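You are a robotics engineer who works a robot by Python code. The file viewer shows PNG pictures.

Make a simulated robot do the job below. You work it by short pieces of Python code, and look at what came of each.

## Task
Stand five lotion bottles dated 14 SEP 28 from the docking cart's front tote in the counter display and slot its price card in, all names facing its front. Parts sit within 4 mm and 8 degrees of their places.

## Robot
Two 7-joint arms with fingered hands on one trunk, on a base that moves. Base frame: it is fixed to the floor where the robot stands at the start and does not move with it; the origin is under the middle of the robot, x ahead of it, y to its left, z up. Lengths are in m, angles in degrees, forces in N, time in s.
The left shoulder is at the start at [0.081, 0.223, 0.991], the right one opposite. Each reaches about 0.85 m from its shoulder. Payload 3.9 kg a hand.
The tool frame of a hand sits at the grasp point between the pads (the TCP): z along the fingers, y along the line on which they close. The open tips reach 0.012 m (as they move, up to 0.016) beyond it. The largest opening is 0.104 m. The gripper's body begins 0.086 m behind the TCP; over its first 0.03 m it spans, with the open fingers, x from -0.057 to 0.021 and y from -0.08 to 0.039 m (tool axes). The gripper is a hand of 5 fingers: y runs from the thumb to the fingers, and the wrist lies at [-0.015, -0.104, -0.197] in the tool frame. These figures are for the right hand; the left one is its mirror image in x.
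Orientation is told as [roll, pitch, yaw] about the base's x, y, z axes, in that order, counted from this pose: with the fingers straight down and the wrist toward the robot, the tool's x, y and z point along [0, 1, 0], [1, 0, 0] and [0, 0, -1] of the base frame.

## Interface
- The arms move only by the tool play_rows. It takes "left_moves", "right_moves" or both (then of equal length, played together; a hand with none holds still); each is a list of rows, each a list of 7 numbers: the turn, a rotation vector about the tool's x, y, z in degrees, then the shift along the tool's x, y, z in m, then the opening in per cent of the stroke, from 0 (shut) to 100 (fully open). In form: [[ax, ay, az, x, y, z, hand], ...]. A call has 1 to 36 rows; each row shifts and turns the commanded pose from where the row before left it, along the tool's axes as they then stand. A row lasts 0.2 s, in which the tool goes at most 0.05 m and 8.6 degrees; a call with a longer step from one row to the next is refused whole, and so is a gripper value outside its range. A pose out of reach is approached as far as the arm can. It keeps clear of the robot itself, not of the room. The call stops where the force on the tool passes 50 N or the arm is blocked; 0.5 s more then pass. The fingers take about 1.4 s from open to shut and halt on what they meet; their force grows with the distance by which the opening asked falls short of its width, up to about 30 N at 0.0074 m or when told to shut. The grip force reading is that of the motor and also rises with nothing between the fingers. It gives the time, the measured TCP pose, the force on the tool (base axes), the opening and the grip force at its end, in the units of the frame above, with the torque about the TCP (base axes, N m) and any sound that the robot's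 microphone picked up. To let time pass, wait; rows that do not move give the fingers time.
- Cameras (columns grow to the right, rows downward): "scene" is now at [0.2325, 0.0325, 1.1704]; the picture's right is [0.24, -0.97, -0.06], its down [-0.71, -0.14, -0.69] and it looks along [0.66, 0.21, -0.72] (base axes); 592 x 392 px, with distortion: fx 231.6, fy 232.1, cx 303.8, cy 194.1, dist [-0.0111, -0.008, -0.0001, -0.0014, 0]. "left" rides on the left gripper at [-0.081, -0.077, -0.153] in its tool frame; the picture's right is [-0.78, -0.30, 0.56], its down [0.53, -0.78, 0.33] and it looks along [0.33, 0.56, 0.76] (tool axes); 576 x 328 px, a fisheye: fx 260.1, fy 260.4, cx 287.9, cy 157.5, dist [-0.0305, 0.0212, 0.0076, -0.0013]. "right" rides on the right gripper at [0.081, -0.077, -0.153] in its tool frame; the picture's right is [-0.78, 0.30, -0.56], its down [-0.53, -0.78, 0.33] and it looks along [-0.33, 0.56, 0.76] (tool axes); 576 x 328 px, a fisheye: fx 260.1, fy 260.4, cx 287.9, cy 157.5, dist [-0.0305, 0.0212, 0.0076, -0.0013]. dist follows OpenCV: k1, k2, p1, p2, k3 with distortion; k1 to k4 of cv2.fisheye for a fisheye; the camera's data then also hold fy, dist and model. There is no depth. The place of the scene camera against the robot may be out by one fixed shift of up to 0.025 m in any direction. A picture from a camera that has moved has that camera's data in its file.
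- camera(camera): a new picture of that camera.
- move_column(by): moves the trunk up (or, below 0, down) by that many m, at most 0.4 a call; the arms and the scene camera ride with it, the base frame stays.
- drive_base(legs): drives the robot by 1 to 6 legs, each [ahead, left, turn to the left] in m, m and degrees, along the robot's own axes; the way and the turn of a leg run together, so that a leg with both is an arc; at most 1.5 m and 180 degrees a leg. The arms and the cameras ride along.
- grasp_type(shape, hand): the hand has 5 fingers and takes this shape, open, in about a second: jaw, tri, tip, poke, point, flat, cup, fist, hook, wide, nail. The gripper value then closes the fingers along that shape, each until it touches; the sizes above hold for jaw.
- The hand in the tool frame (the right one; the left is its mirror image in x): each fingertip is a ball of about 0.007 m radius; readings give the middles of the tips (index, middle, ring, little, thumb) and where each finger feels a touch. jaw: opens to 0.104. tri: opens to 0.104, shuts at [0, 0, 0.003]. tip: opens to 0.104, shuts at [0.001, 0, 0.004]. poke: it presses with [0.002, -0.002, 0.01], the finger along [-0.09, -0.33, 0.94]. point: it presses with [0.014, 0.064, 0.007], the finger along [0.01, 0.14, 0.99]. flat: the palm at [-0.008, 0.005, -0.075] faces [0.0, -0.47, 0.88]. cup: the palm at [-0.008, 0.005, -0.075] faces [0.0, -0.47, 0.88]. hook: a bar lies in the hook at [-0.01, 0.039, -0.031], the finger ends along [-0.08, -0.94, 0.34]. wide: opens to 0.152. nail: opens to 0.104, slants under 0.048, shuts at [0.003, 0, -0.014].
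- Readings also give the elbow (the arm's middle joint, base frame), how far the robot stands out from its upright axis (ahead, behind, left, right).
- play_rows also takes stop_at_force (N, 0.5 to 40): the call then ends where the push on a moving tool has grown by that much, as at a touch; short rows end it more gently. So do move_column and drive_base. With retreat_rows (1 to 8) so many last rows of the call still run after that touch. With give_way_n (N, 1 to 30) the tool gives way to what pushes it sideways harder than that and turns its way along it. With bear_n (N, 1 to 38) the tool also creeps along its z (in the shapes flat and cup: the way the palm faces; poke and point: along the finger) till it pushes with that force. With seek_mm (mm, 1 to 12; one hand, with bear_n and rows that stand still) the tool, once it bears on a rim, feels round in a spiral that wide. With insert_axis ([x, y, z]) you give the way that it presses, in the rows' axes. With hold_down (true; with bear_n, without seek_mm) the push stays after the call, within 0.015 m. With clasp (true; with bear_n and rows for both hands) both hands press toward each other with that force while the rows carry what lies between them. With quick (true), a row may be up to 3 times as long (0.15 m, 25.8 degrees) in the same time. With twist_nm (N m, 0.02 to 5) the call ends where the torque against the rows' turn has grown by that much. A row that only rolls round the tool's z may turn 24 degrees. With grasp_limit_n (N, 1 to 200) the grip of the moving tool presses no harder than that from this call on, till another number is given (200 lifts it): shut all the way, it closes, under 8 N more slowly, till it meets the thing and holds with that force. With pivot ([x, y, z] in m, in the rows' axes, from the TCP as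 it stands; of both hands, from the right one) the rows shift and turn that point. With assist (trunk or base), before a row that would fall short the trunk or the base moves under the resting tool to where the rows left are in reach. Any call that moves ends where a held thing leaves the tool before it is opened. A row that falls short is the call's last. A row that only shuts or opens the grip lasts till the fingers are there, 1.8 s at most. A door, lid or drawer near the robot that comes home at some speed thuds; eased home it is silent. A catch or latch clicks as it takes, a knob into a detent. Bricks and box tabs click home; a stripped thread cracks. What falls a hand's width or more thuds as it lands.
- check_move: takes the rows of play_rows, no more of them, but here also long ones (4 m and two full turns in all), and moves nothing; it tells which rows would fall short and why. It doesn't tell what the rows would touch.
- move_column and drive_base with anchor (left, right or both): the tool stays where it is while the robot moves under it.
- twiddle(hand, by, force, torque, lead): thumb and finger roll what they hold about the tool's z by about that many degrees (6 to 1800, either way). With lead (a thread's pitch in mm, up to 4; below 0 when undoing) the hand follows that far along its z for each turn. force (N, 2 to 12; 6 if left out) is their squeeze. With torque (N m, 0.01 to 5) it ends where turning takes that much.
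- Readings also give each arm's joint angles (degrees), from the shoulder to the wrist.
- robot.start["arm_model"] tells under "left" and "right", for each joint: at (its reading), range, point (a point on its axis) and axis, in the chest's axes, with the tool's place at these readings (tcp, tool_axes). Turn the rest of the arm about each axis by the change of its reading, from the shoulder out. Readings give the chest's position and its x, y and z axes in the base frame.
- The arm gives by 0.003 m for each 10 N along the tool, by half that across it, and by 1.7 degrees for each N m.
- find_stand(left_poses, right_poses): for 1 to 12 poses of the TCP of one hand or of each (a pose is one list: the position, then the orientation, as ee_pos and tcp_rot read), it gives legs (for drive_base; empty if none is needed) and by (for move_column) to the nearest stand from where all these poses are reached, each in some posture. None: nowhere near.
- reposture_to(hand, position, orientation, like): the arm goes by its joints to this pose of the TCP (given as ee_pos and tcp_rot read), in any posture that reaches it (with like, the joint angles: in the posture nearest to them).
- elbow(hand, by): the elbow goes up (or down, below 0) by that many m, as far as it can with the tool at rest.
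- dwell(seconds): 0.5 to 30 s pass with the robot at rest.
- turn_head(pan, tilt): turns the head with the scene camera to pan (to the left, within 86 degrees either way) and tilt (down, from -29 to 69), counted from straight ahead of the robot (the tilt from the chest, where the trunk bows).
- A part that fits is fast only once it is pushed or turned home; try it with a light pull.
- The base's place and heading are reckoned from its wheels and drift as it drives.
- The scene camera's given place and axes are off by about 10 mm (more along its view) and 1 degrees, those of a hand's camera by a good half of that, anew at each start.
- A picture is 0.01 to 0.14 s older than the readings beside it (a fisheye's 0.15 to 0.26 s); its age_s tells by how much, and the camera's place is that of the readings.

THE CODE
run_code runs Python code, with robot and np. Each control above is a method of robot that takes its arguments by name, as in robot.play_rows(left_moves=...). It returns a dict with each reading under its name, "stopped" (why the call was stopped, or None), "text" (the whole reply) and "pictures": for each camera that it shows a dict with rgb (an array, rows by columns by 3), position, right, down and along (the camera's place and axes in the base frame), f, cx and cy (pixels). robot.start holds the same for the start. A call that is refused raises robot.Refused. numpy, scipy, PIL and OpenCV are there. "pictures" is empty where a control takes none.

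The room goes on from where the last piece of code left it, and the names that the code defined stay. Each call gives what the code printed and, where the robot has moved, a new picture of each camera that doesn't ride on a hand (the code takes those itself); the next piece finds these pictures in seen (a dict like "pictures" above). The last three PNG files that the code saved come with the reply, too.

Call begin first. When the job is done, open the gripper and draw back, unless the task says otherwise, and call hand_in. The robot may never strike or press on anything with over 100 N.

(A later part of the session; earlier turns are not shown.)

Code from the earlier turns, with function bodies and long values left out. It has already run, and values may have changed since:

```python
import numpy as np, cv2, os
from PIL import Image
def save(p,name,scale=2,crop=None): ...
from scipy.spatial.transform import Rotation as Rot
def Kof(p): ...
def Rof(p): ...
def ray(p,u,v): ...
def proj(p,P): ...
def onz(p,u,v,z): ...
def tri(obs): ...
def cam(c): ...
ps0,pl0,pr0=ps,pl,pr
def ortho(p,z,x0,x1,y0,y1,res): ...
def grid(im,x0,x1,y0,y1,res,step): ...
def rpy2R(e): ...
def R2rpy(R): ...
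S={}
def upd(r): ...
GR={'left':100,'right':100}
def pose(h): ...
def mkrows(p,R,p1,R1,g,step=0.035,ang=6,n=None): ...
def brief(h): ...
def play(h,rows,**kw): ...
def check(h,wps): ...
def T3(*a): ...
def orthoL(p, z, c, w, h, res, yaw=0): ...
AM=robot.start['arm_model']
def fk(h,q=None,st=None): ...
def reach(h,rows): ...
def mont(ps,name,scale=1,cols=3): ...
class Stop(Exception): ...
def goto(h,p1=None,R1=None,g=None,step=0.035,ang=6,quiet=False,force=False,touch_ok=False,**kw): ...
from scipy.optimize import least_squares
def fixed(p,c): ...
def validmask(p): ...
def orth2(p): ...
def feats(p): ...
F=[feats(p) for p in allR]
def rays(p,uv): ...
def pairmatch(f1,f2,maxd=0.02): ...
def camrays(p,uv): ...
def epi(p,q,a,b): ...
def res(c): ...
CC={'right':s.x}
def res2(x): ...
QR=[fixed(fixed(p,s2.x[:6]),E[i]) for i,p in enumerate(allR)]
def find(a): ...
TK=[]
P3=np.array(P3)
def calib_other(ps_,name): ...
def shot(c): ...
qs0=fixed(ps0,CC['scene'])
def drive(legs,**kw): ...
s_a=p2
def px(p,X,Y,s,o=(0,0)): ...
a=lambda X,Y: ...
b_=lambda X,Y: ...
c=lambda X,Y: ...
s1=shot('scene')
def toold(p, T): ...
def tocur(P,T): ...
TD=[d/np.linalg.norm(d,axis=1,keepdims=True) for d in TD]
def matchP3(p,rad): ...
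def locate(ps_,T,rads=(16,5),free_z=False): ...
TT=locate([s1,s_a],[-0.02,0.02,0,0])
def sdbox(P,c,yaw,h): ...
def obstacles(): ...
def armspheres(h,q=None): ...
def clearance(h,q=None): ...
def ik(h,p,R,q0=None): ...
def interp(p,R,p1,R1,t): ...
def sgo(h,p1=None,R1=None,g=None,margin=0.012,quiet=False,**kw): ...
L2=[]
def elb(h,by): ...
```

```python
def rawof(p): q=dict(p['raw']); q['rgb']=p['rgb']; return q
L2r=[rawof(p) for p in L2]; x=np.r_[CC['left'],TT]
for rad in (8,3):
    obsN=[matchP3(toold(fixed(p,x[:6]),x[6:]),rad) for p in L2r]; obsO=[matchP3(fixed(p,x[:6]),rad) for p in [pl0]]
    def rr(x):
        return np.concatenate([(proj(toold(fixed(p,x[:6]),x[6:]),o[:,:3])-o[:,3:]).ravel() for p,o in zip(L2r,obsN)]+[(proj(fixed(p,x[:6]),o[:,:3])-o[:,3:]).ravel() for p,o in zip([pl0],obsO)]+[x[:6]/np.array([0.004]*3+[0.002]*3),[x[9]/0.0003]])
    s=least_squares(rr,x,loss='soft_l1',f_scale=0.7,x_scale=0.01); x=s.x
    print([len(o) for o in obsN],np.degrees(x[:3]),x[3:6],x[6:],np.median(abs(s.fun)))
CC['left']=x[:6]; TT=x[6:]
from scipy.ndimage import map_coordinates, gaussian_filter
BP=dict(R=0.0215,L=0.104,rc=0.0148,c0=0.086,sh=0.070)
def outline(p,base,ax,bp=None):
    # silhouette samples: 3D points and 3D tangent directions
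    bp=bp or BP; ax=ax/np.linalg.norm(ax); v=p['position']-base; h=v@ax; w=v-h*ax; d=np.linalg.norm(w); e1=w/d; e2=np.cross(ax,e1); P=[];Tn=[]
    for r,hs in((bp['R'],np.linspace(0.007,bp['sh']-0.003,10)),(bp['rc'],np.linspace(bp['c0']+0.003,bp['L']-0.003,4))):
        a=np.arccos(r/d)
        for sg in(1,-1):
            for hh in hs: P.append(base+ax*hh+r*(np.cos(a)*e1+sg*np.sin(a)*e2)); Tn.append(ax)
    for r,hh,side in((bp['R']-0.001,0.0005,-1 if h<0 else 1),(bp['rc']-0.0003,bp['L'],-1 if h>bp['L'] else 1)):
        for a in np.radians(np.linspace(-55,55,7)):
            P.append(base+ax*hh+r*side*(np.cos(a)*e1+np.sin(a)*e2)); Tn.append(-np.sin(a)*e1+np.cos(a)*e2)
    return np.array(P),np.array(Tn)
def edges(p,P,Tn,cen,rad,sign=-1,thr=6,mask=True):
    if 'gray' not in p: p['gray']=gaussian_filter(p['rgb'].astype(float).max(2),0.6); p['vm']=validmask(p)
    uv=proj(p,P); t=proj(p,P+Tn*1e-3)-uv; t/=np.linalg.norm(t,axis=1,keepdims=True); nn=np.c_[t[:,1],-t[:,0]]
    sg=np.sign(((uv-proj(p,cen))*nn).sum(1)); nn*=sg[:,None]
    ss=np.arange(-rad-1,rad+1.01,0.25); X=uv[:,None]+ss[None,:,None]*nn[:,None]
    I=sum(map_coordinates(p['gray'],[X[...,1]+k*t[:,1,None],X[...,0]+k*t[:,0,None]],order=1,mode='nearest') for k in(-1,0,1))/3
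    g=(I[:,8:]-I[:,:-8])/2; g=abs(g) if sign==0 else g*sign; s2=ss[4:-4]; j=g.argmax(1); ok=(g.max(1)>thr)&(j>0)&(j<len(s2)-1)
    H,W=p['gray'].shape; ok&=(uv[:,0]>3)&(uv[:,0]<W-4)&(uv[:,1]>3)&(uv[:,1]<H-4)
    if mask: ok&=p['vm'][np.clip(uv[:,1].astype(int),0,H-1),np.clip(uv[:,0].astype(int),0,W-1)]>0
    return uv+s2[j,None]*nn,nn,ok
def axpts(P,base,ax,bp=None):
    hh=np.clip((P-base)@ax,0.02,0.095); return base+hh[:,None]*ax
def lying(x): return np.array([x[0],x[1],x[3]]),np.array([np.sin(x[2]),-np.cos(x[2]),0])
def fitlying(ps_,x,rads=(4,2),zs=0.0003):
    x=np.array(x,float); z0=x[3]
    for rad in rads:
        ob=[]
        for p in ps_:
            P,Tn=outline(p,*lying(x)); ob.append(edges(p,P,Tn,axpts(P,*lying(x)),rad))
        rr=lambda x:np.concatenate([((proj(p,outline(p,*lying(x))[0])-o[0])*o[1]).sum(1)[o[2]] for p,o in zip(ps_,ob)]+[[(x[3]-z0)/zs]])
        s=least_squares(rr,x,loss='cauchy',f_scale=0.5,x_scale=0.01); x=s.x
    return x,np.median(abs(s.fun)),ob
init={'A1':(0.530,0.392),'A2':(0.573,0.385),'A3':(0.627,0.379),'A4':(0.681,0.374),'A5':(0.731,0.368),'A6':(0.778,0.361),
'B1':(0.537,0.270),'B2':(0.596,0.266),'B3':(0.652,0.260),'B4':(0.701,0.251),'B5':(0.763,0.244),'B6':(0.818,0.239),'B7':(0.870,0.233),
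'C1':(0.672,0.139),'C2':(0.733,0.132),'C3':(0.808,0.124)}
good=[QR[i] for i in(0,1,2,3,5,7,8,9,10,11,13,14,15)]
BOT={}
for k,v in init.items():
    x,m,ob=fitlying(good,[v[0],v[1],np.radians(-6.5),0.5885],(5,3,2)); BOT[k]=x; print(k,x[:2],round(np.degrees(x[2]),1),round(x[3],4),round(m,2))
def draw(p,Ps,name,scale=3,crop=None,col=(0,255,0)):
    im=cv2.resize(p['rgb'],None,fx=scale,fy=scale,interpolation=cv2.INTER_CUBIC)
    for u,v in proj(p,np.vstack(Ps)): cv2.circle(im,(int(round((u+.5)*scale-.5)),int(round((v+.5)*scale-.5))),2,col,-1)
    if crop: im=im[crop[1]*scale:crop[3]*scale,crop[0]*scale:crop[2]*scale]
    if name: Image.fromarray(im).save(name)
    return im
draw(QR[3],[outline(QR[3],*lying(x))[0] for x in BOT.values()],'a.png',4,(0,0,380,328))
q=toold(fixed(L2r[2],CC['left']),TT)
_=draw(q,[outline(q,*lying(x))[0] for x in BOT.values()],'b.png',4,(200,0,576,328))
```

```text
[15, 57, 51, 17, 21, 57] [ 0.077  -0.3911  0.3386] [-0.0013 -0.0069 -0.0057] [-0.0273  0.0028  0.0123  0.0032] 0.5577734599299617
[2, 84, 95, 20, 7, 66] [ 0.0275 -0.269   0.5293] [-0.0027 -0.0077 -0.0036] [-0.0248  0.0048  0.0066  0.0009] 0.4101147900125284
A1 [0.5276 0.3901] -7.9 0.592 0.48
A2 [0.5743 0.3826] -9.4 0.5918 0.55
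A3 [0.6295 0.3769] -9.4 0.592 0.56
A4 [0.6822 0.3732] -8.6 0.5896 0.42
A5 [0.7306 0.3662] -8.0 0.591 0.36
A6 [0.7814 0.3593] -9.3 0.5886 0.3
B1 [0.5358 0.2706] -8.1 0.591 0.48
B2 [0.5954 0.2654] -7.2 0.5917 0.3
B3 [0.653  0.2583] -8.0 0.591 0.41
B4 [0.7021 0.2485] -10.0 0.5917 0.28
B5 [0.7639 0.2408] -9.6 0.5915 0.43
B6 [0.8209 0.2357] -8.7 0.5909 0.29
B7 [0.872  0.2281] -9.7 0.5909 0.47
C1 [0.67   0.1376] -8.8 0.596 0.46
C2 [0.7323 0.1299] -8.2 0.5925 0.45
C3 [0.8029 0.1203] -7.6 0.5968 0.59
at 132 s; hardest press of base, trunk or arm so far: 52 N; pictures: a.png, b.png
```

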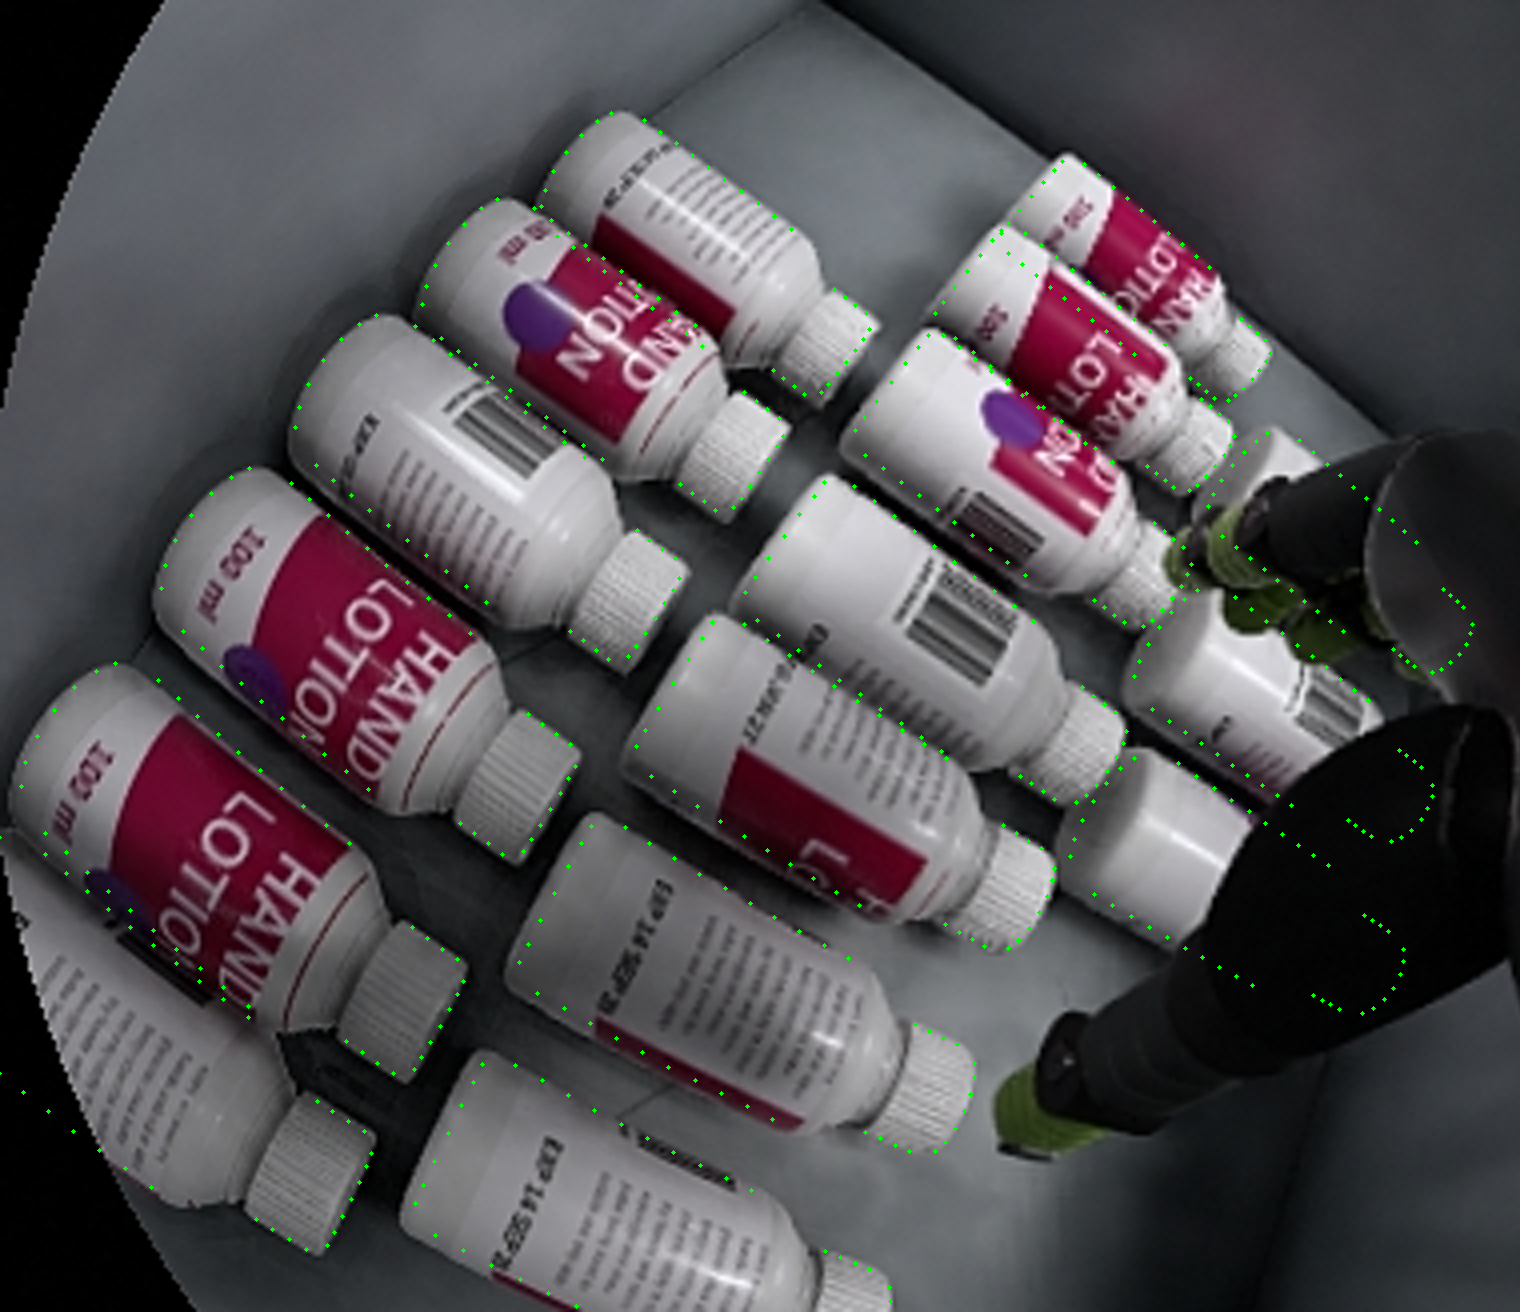

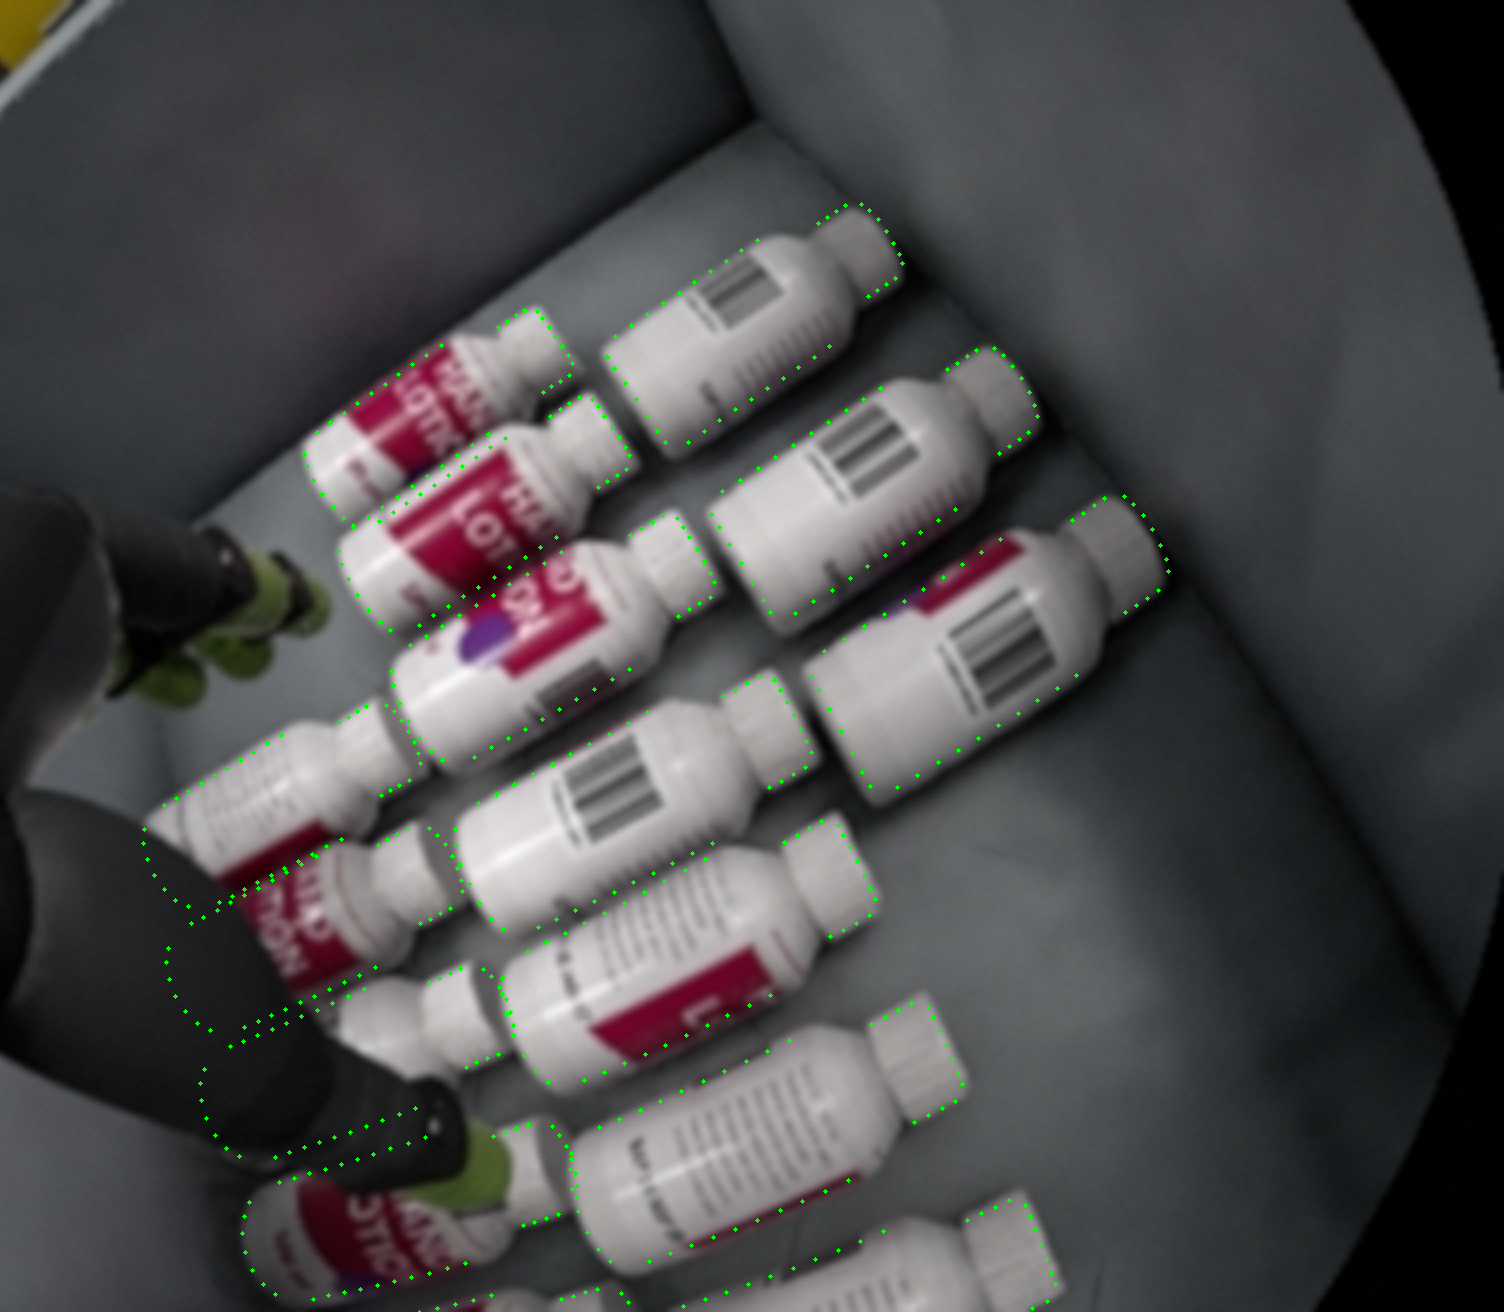

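```python
keys=list(BOT)
def unpack(x):
    bp=dict(BP); bp['R'],bp['L'],bp['rc']=x[:3]; bp['c0']=bp['L']-0.018
    return bp,{k:np.r_[x[4+3*i:7+3*i],x[3]] for i,k in enumerate(keys)}
x=np.r_[0.0225,0.106,0.0152,0.5885,np.concatenate([BOT[k][:3] for k in keys])]
for rad in(3,2):
    bp,bs=unpack(x); ob={}
    for k in keys:
        for i,p in enumerate(good):
            P,Tn=outline(p,*lying(bs[k]),bp); ob[k,i]=edges(p,P,Tn,axpts(P,*lying(bs[k])),rad,thr=8)
    def rr(x):
        bp,bs=unpack(x)
        return np.concatenate([((proj(p,outline(p,*lying(bs[k]),bp)[0])-ob[k,i][0])*ob[k,i][1]).sum(1)[ob[k,i][2]] for k in keys for i,p in enumerate(good)])
    s=least_squares(rr,x,loss='cauchy',f_scale=0.5,x_scale=0.01,max_nfev=10); x=s.x; print(x[:4],np.median(abs(s.fun)))
BP,BOT=unpack(x)
for k in keys: print(k,BOT[k][:2],round(np.degrees(BOT[k][2]),1))
def unwrap(p,base,ax,e1,angs,hs,r=None):
    # angle grows to the reader's right; e1 is angle 0
    r=r or BP['R']; e2=np.cross(ax,e1); A,H=np.meshgrid(np.radians(angs),hs)
    N=np.cos(A)[...,None]*e1+np.sin(A)[...,None]*e2; P=base+H[...,None]*ax+r*N
    v=p['position']-P; d=np.linalg.norm(v,axis=2); cs=(v*N).sum(2)/d
    uv=proj(p,P.reshape(-1,3)).astype('f4'); U,V=uv[:,0].reshape(A.shape),uv[:,1].reshape(A.shape)
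    im=cv2.remap(p['rgb'],U,V,cv2.INTER_LANCZOS4); m=cv2.remap(validmask(p),U,V,cv2.INTER_NEAREST)>0
    return im,cs*m,d,P
def occl(P,cpos,others):
    o=np.zeros(P.shape[:2],bool); v=cpos-P; v/=np.linalg.norm(v,axis=2,keepdims=True)
    for b,a in others:
        w=P-b; wp=w-(w@a)[...,None]*a; vp=v-(v@a)[...,None]*a; t=-(wp*vp).sum(2)/(vp*vp).sum(2)
        dd=np.linalg.norm(wp+t[...,None]*vp,axis=2); hh=w@a+t*(v@a); o|=(t>0)&(dd<BP['R']+0.0005)&(hh>0)&(hh<0.08)
    return o
angs=np.arange(-110,110,0.4); hs=np.arange(0.034,0.012,-0.00015); rowsim=[]
for k in['A1','A4','A6','B1','B2','B3','B4','B6','C1','C2','C3']:
    acc=0;W=0
    for p in QR:
        b,a=lying(BOT[k]); im,cs,d,P=unwrap(p,b,a,np.array([0,0,1.]),angs,hs)
        w=(np.clip(cs,0,1)/d/4)**5*~occl(P,p['position'],[lying(BOT[j]) for j in keys if j!=k]); acc=acc+im*w[...,None]; W=W+w
    im=(acc/np.maximum(W,1e-12)[...,None]).clip(0,255).astype(np.uint8); cv2.putText(im,k,(2,18),0,0.7,(0,255,0),2); rowsim.append(im)
mont(rowsim,'a.png',1.2,2)
```

```text
[0.0228 0.1068 0.0155 0.5874] 0.2797672028228599
[0.0234 0.1066 0.0155 0.5872] 0.2413610905421592
A1 [0.527  0.3931] -7.6
A2 [0.5724 0.3855] -8.2
A3 [0.6285 0.379 ] -8.3
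A4 [0.6805 0.3738] -7.4
A5 [0.7303 0.3677] -6.8
A6 [0.7794 0.3594] -7.7
B1 [0.5342 0.2727] -7.1
B2 [0.5942 0.2671] -6.3
B3 [0.6517 0.2598] -6.7
B4 [0.7018 0.2502] -8.7
B5 [0.7636 0.2426] -8.0
B6 [0.8207 0.2375] -7.0
B7 [0.8742 0.2293] -9.1
C1 [0.6722 0.1384] -8.0
C2 [0.7318 0.1304] -6.3
C3 [0.8087 0.1203] -7.2
at 132 s; hardest press of base, trunk or arm so far: 52 N; pictures: a.png
```

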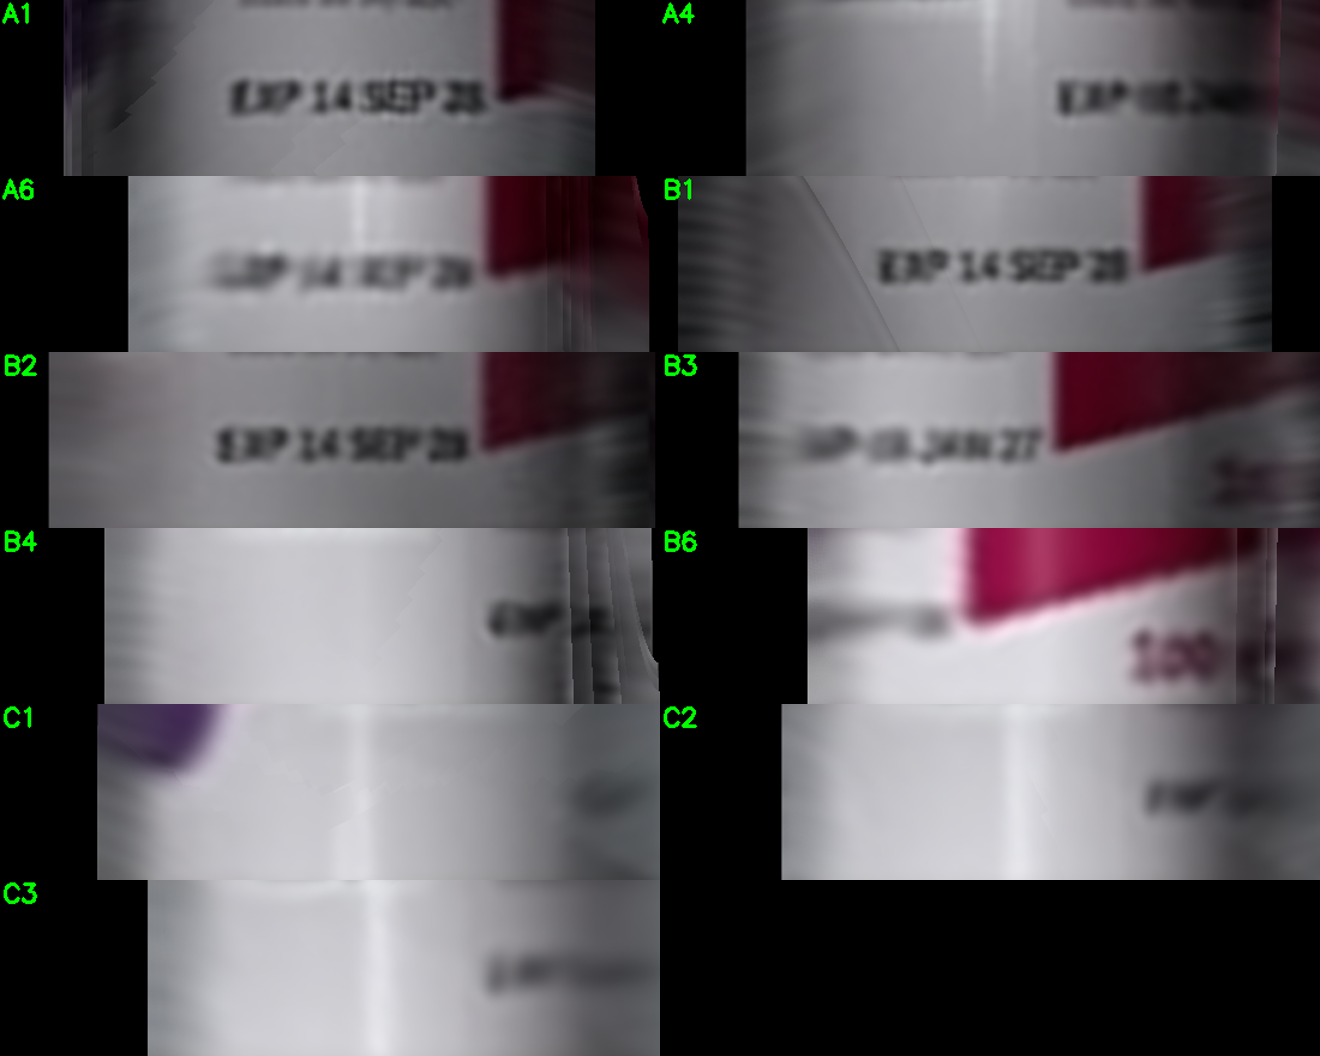

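```python
def bottleframe(yawR,tilt):
    return rpy2R([0,-tilt,yawR])           # right tool frame; bottle axis (to the cap) = -z
def leftR(Rr,rel):
    # left tool: -x along the bottle axis, z heading = right hand's y heading + rel (CCW seen from the cap)
    ax=-Rr[:,2]; z=Rot.from_rotvec(ax*np.radians(rel)).apply(Rr[:,1]); x=-ax; return np.stack([x,np.cross(z,x),z],1)
Hc=np.array([1.075,0.03,0.945]); Rr=bottleframe(52,15); Rl=leftR(Rr,-88)
pL=Hc+Rr[:,2]*0.047
print(R2rpy(Rl),pL)
sgo('left',[0.74,0.20,0.92],[0,-10,5])
sgo('left',[0.92,0.13,0.93],Rl,g=55)
sgo('left',pL,Rl)
upd(robot.grasp_type(shape='tri',hand='right')); print(S['right_fingertips'])
sgo('right',Hc-Rr[:,2]*0.06,Rr,g=50)
sgo('right',Hc,Rr,stop_at_force=5)
print(S['right_fingertips'],S['left_fingertips'])
upd(robot.turn_head(pan=3,tilt=25))
s1=shot('scene'); r1=shot('right'); l1=shot('left'); save(s1,'a.png',4,(120,40,480,330)); mont([r1,l1],'b.png',2.4,1)
```

```text
[-90.5358 -14.9906  54.0705] [1.0825 0.0396 0.8996]
left t 133.5 pos [0.7404, 0.1999, 0.9186] rpy [-0.1, -9.8, 5.0] F [0.5, 0.2, 0.4] w 0.1039 gf 0.1 J [-24.0, 81.1, 60.6, 116.7, 109.9, -69.6, -20.1] elb [0.3647, 0.0634, 0.9729] STOP: None
   clear (0.1349, 'upper', 'wall_front')
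left t 140.4 pos [0.917, 0.1307, 0.9285] rpy [-88.5, -15.7, 53.2] F [-0.2, 0.2, -0.6] w 0.0565 gf 0.1 J [16.0, 63.0, -7.4, 120.0, 151.2, -16.5, -8.0] elb [0.4189, 0.0693, 0.8548] STOP: None
Traceback (most recent call last):
  File "code30", line 11, in <module>
    sgo('left',[0.92,0.13,0.93],Rl,g=55)
    ~~~^^^^^^^^^^^^^^^^^^^^^^^^^^^^^^^^^
  File "code26", line 58, in sgo
    if t1==t: brief(h); raise Stop(f'too close ahead {c}')
                        ^^^^^^^^^^^^^^^^^^^^^^^^^^^^^^^^^^
Stop: too close ahead (0.0056, 'upper', 'wall_front')
at 140 s; hardest press of base, trunk or arm so far: 52 N; pictures: scene
```

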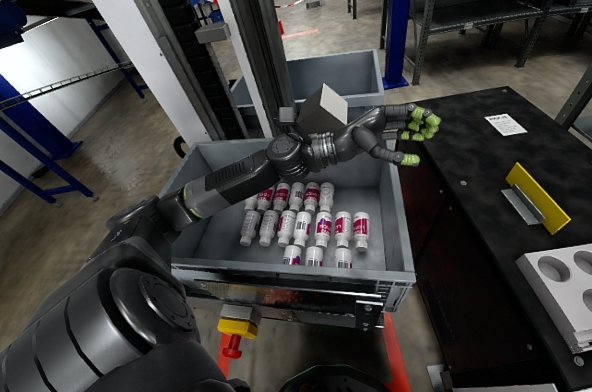

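```python
def sgo(h,p1=None,R1=None,g=None,margin=0.012,quiet=False,lift=True,**kw):
    p,R=pose(h)
    p1=p if p1 is None else np.array(p1,float)
    R1=R if R1 is None else np.array(R1,float)
    if R1.shape==(3,): R1=rpy2R(R1)
    ok,t=reach(h,mkrows(p,R,p1,R1,GR[h],n=8))
    if not ok: raise RuntimeError('unreachable: '+t)
    L=np.linalg.norm(p1-p)+0.25*Rot.from_matrix(R.T@R1).magnitude()+1e-6; t=0
    while t<1:
        c=clearance(h)
        if lift and c[1] in('upper','fore') and c[0]<0.05 and S[h+'_elbow'][2]<0.93:
            r=upd(robot.elbow(hand=h,by=0.07))
            if r['stopped']: raise Stop(r['stopped'])
        c0=clearance(h)[0]; q=None; t1=t; cm=c0
        while t1<1:
            tn=min(1,t1+0.025/L); q,e=ik(h,*interp(p,R,p1,R1,tn),q); c=clearance(h,q)
            if c[0]<margin and c[0]<c0-0.002:
                if t1==t: brief(h); raise Stop(f'too close ahead {c}')
                break
            cm=min(cm,c[0])
            if t1>t and (tn-t)*L>max(0.05,1.5*cm): break
            t1=tn
        r=goto(h,*interp(p,R,p1,R1,t1),g=g,quiet=True,force=True,**kw); t=t1
        if r['stopped']: break
    if not quiet: brief(h); print('   clear',clearance(h))
    return r
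Hc=np.array([1.075,0.03,0.965]); pL=Hc+Rr[:,2]*0.047
sgo('left',pL,Rl)
upd(robot.grasp_type(shape='tri',hand='right')); print(S['right_fingertips'])
sgo('right',Hc-Rr[:,2]*0.06,Rr,g=50)
sgo('right',Hc,Rr,stop_at_force=5)
print(S['right_fingertips'],S['left_fingertips'])
upd(robot.turn_head(pan=3,tilt=25))
s1=shot('scene'); r1=shot('right'); l1=shot('left'); save(s1,'a.png',4,(120,40,480,330)); mont([r1,l1],'b.png',2.4,1)
```

```text
left t 147.5 pos [1.082, 0.0385, 0.9179] rpy [-91.0, -14.9, 54.6] F [0.6, -0.5, 0.7] w 0.0565 gf 0.1 J [75.8, 50.1, -81.2, 117.4, 126.1, 24.3, 19.7] elb [0.5747, 0.1622, 0.8979] STOP: None
   clear (0.0397, 'wrist', 'wall_far')
[[0.0077, 0.0582, 0.003], [-0.0095, 0.0589, 0.0033], [-0.0247, -0.0073, -0.0518], [-0.0376, -0.0094, -0.0574], [-0.0002, -0.0595, 0.002]]
right t 151.0 pos [1.0657, 0.0165, 1.0223] rpy [0.3, -15.1, 52.2] F [-0.1, 0.0, 0.2] w 0.0514 gf 0.0 J [125.3, 19.9, -75.5, 110.1, 63.9, -97.4, 80.3] elb [1.202, -0.3072, 1.1133] STOP: None
   clear (0.2554, 'upper', 'cart2')
right t 153.8 pos [1.0719, 0.03, 0.965] rpy [-0.2, -14.7, 52.1] F [0.6, 0.1, -0.3] w 0.0514 gf 0.0 J [119.1, 20.0, -79.9, 112.4, 56.9, -94.6, 82.9] elb [1.2106, -0.3021, 1.0812] STOP: None
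   clear (0.253, 'upper', 'cart2')
[[0.0088, 0.0325, 0.004], [-0.0082, 0.0335, 0.004], [-0.0252, -0.0073, -0.0553], [-0.0365, -0.0081, -0.0618], [0.0003, -0.034, 0.003]] [[-0.006, 0.0363, 0.0044], [0.0111, 0.0359, 0.0042], [0.0271, 0.0359, -0.0005], [0.042, 0.0389, -0.0113], [-0.0003, -0.0357, 0.0028]]
at 155 s; hardest press of base, trunk or arm so far: 52 N; pictures: scene, a.png, b.png
```

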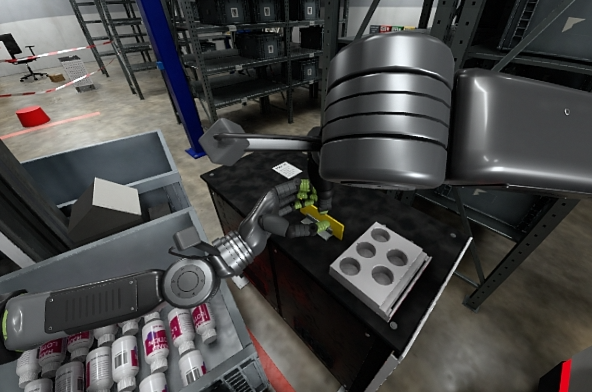

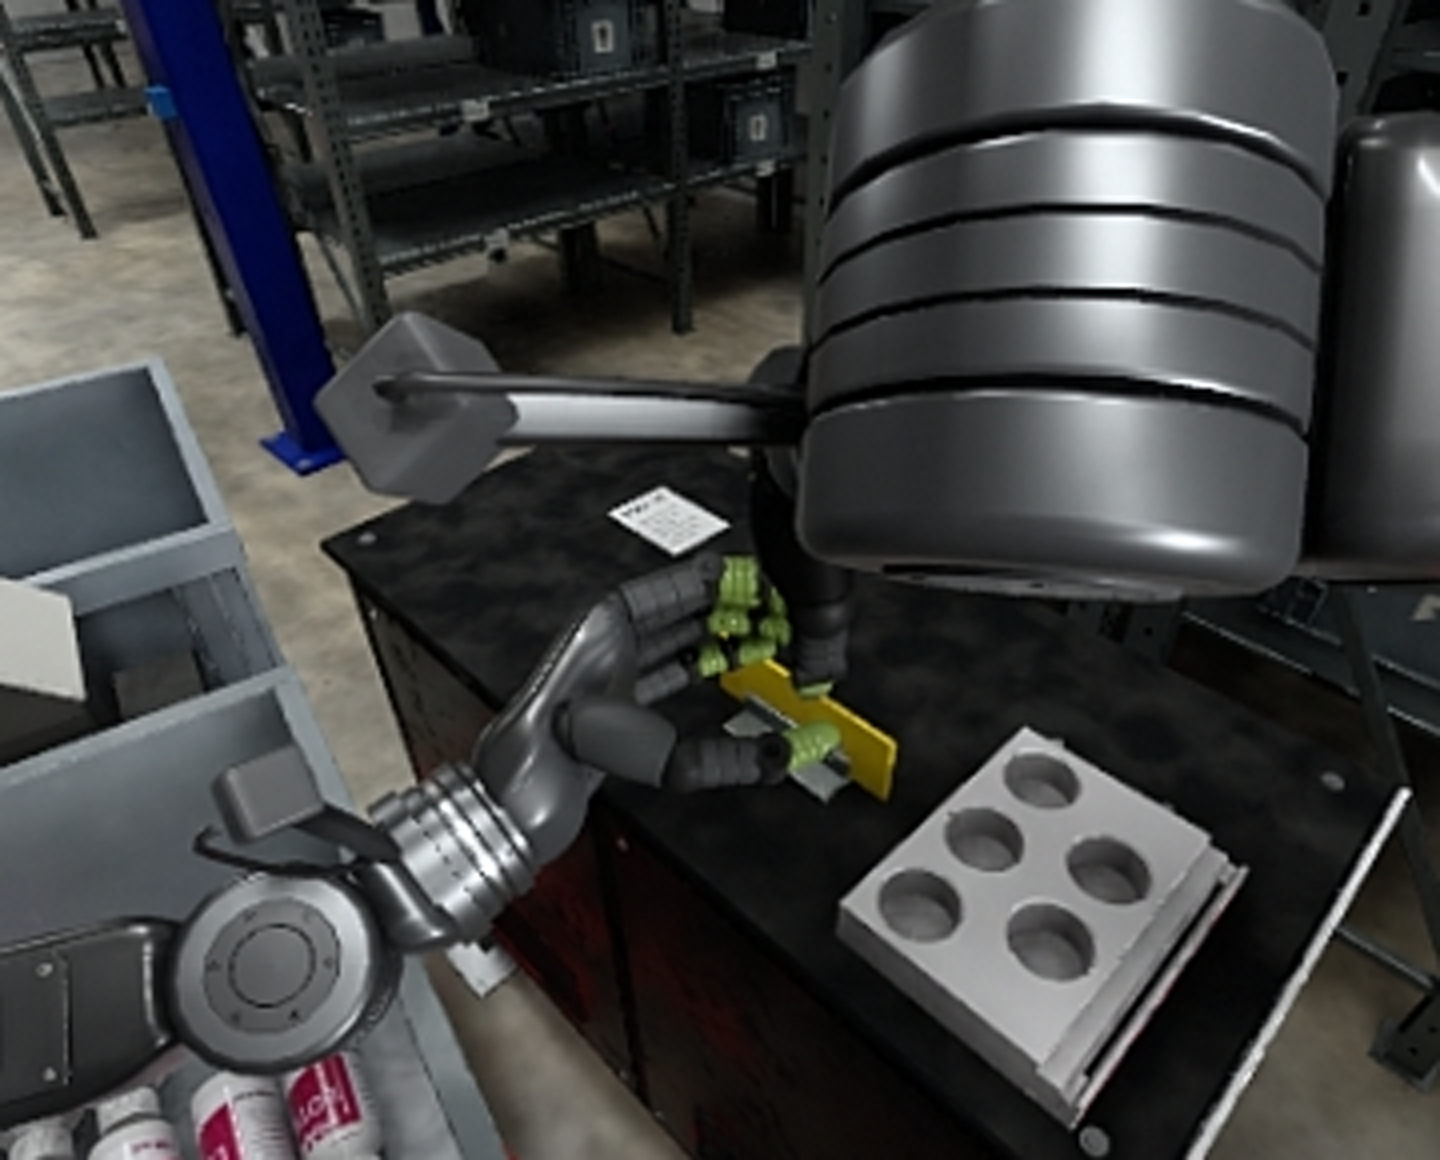

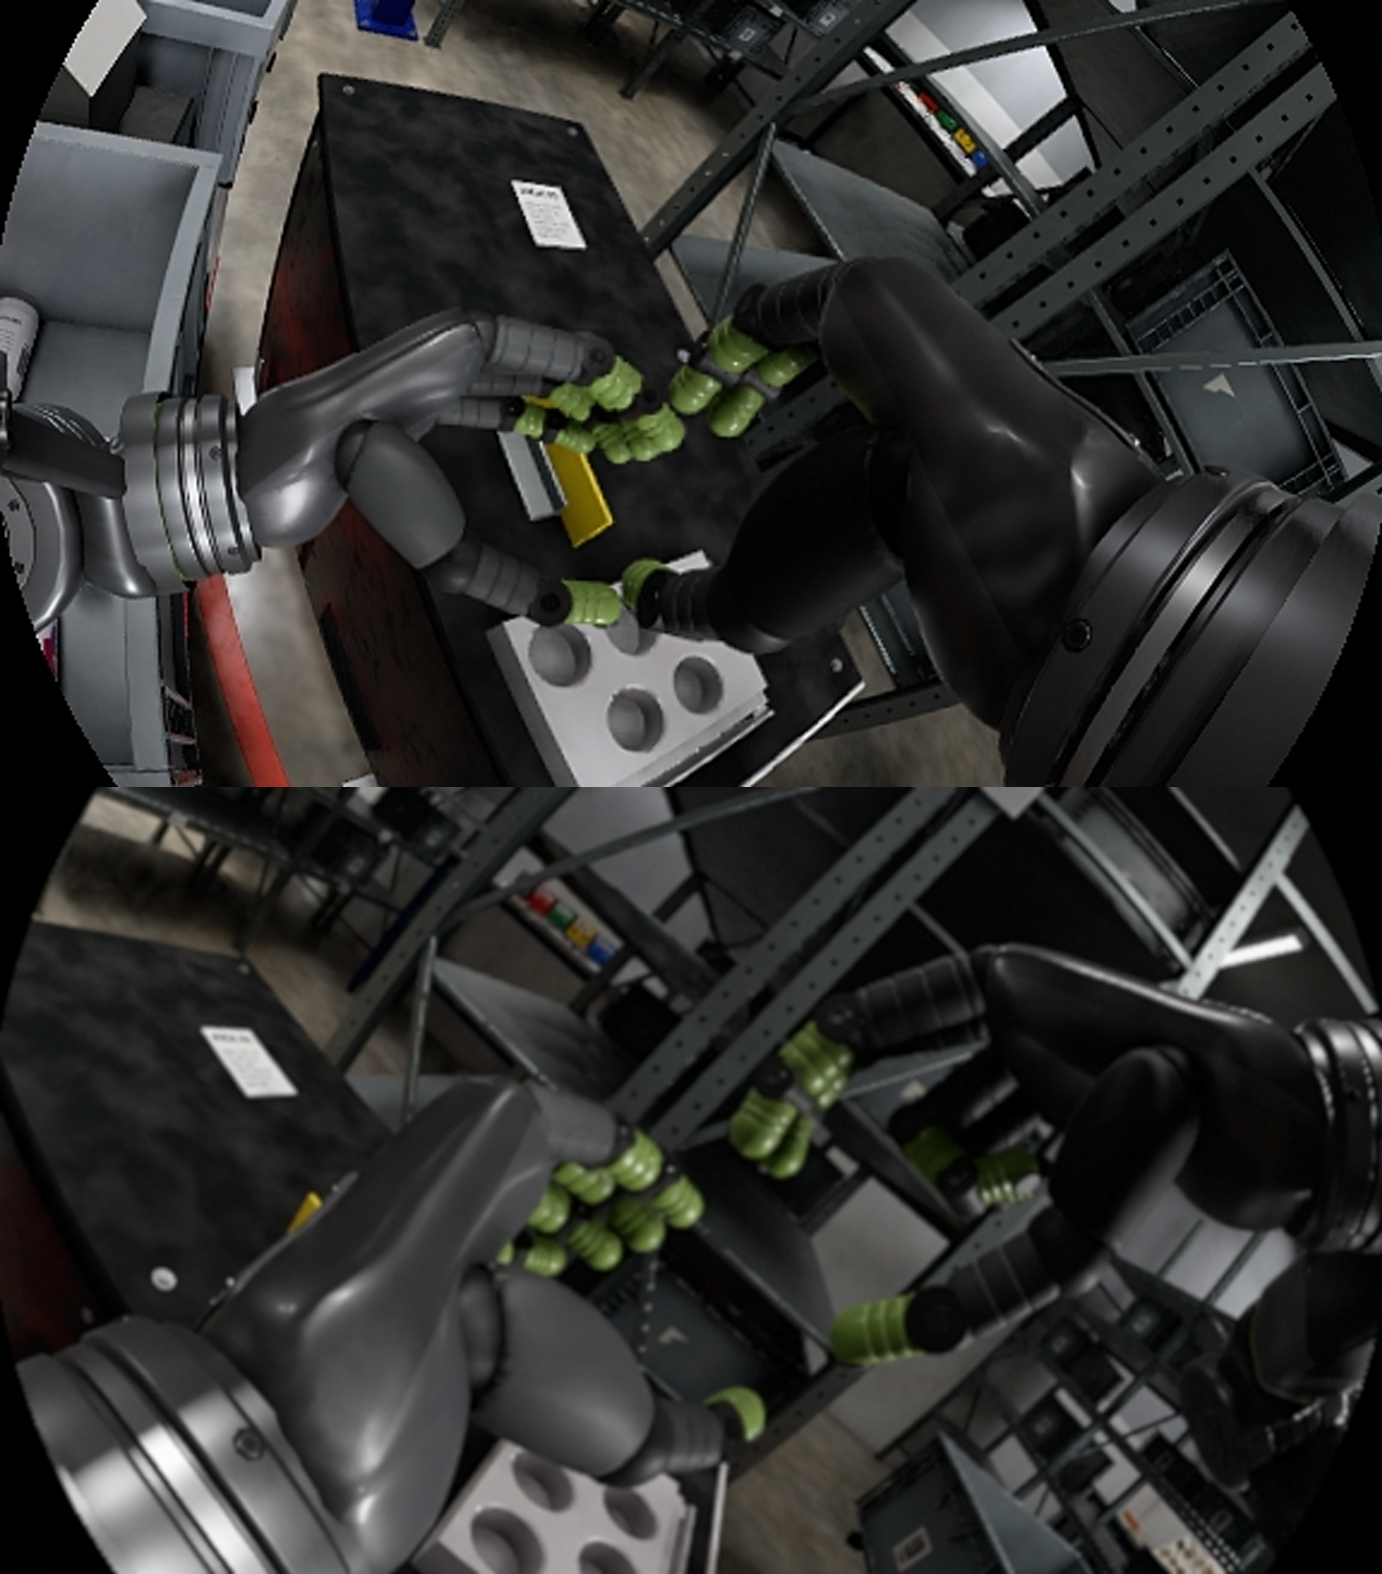

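```python
def planeview(p,o,ex,ey,w,h,res,gridstep=None):
    us=np.arange(w[0],w[1],res); vs=np.arange(h[1],h[0],-res); U,V=np.meshgrid(us,vs)
    uv=proj(p,np.array(o)+U.reshape(-1,1)*ex+V.reshape(-1,1)*ey).astype('f4')
    im=cv2.remap(p['rgb'],uv[:,0].reshape(U.shape),uv[:,1].reshape(U.shape),cv2.INTER_CUBIC)
    if gridstep:
        ov=im.copy()
        for u in np.arange(np.ceil(w[0]/gridstep)*gridstep,w[1],gridstep):
            c=int(round((u-w[0])/res)); cv2.line(ov,(c,0),(c,im.shape[0]),(0,255,255),1); cv2.putText(im,f'{u*1000:.0f}',(c+2,12),0,0.4,(255,255,0),1)
        for v in np.arange(np.ceil(h[0]/gridstep)*gridstep,h[1],gridstep):
            r_=int(round((h[1]-v)/res)); cv2.line(ov,(0,r_),(im.shape[1],r_),(0,255,255),1); cv2.putText(im,f'{v*1000:.0f}',(2,r_-2),0,0.4,(255,255,0),1)
        im=cv2.addWeighted(im,0.7,ov,0.3,0)
    return im
def gam(im,g=0.6): return (255*(im/255.)**g).astype(np.uint8)
pl_,Rl_=pose('left'); pr_,Rr_=pose('right')
i1=planeview(r1,pl_+Rl_[:,0]*-0.006,Rl_[:,1],-Rl_[:,2],(-0.08,0.08),(-0.03,0.13),0.0002,0.01)
i2=planeview(l1,pr_+Rr_[:,0]*0.006,Rr_[:,1],-Rr_[:,2],(-0.08,0.08),(-0.03,0.13),0.0002,0.01)
mont([gam(i1),gam(i2)],'a.png',1,2)
# cross-check the cameras on fingertips
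print('L tips in R cam',(proj(r1,pl_+np.array(S['left_fingertips'])@Rl_.T)*2.4).round(), 'R tips in R cam',(proj(r1,pr_+np.array(S['right_fingertips'])@Rr_.T)*2.4).round())
tips=[pl_+np.array(S['left_fingertips'])@Rl_.T,pr_+np.array(S['right_fingertips'])@Rr_.T]
mont([draw(r1,tips,None,6,(200,120,350,290),(255,0,0)),draw(l1,tips,None,6,(220,110,400,280),(255,0,0))],'b.png',0.9,2)
```

```text
L tips in R cam [[669. 440.]
 [647. 451.]
 [620. 454.]
 [588. 446.]
 [604. 609.]] R tips in R cam [[692. 401.]
 [731. 423.]
 [876. 520.]
 [919. 535.]
 [652. 594.]]
at 155 s; hardest press of base, trunk or arm so far: 52 N; pictures: a.png, b.png
```

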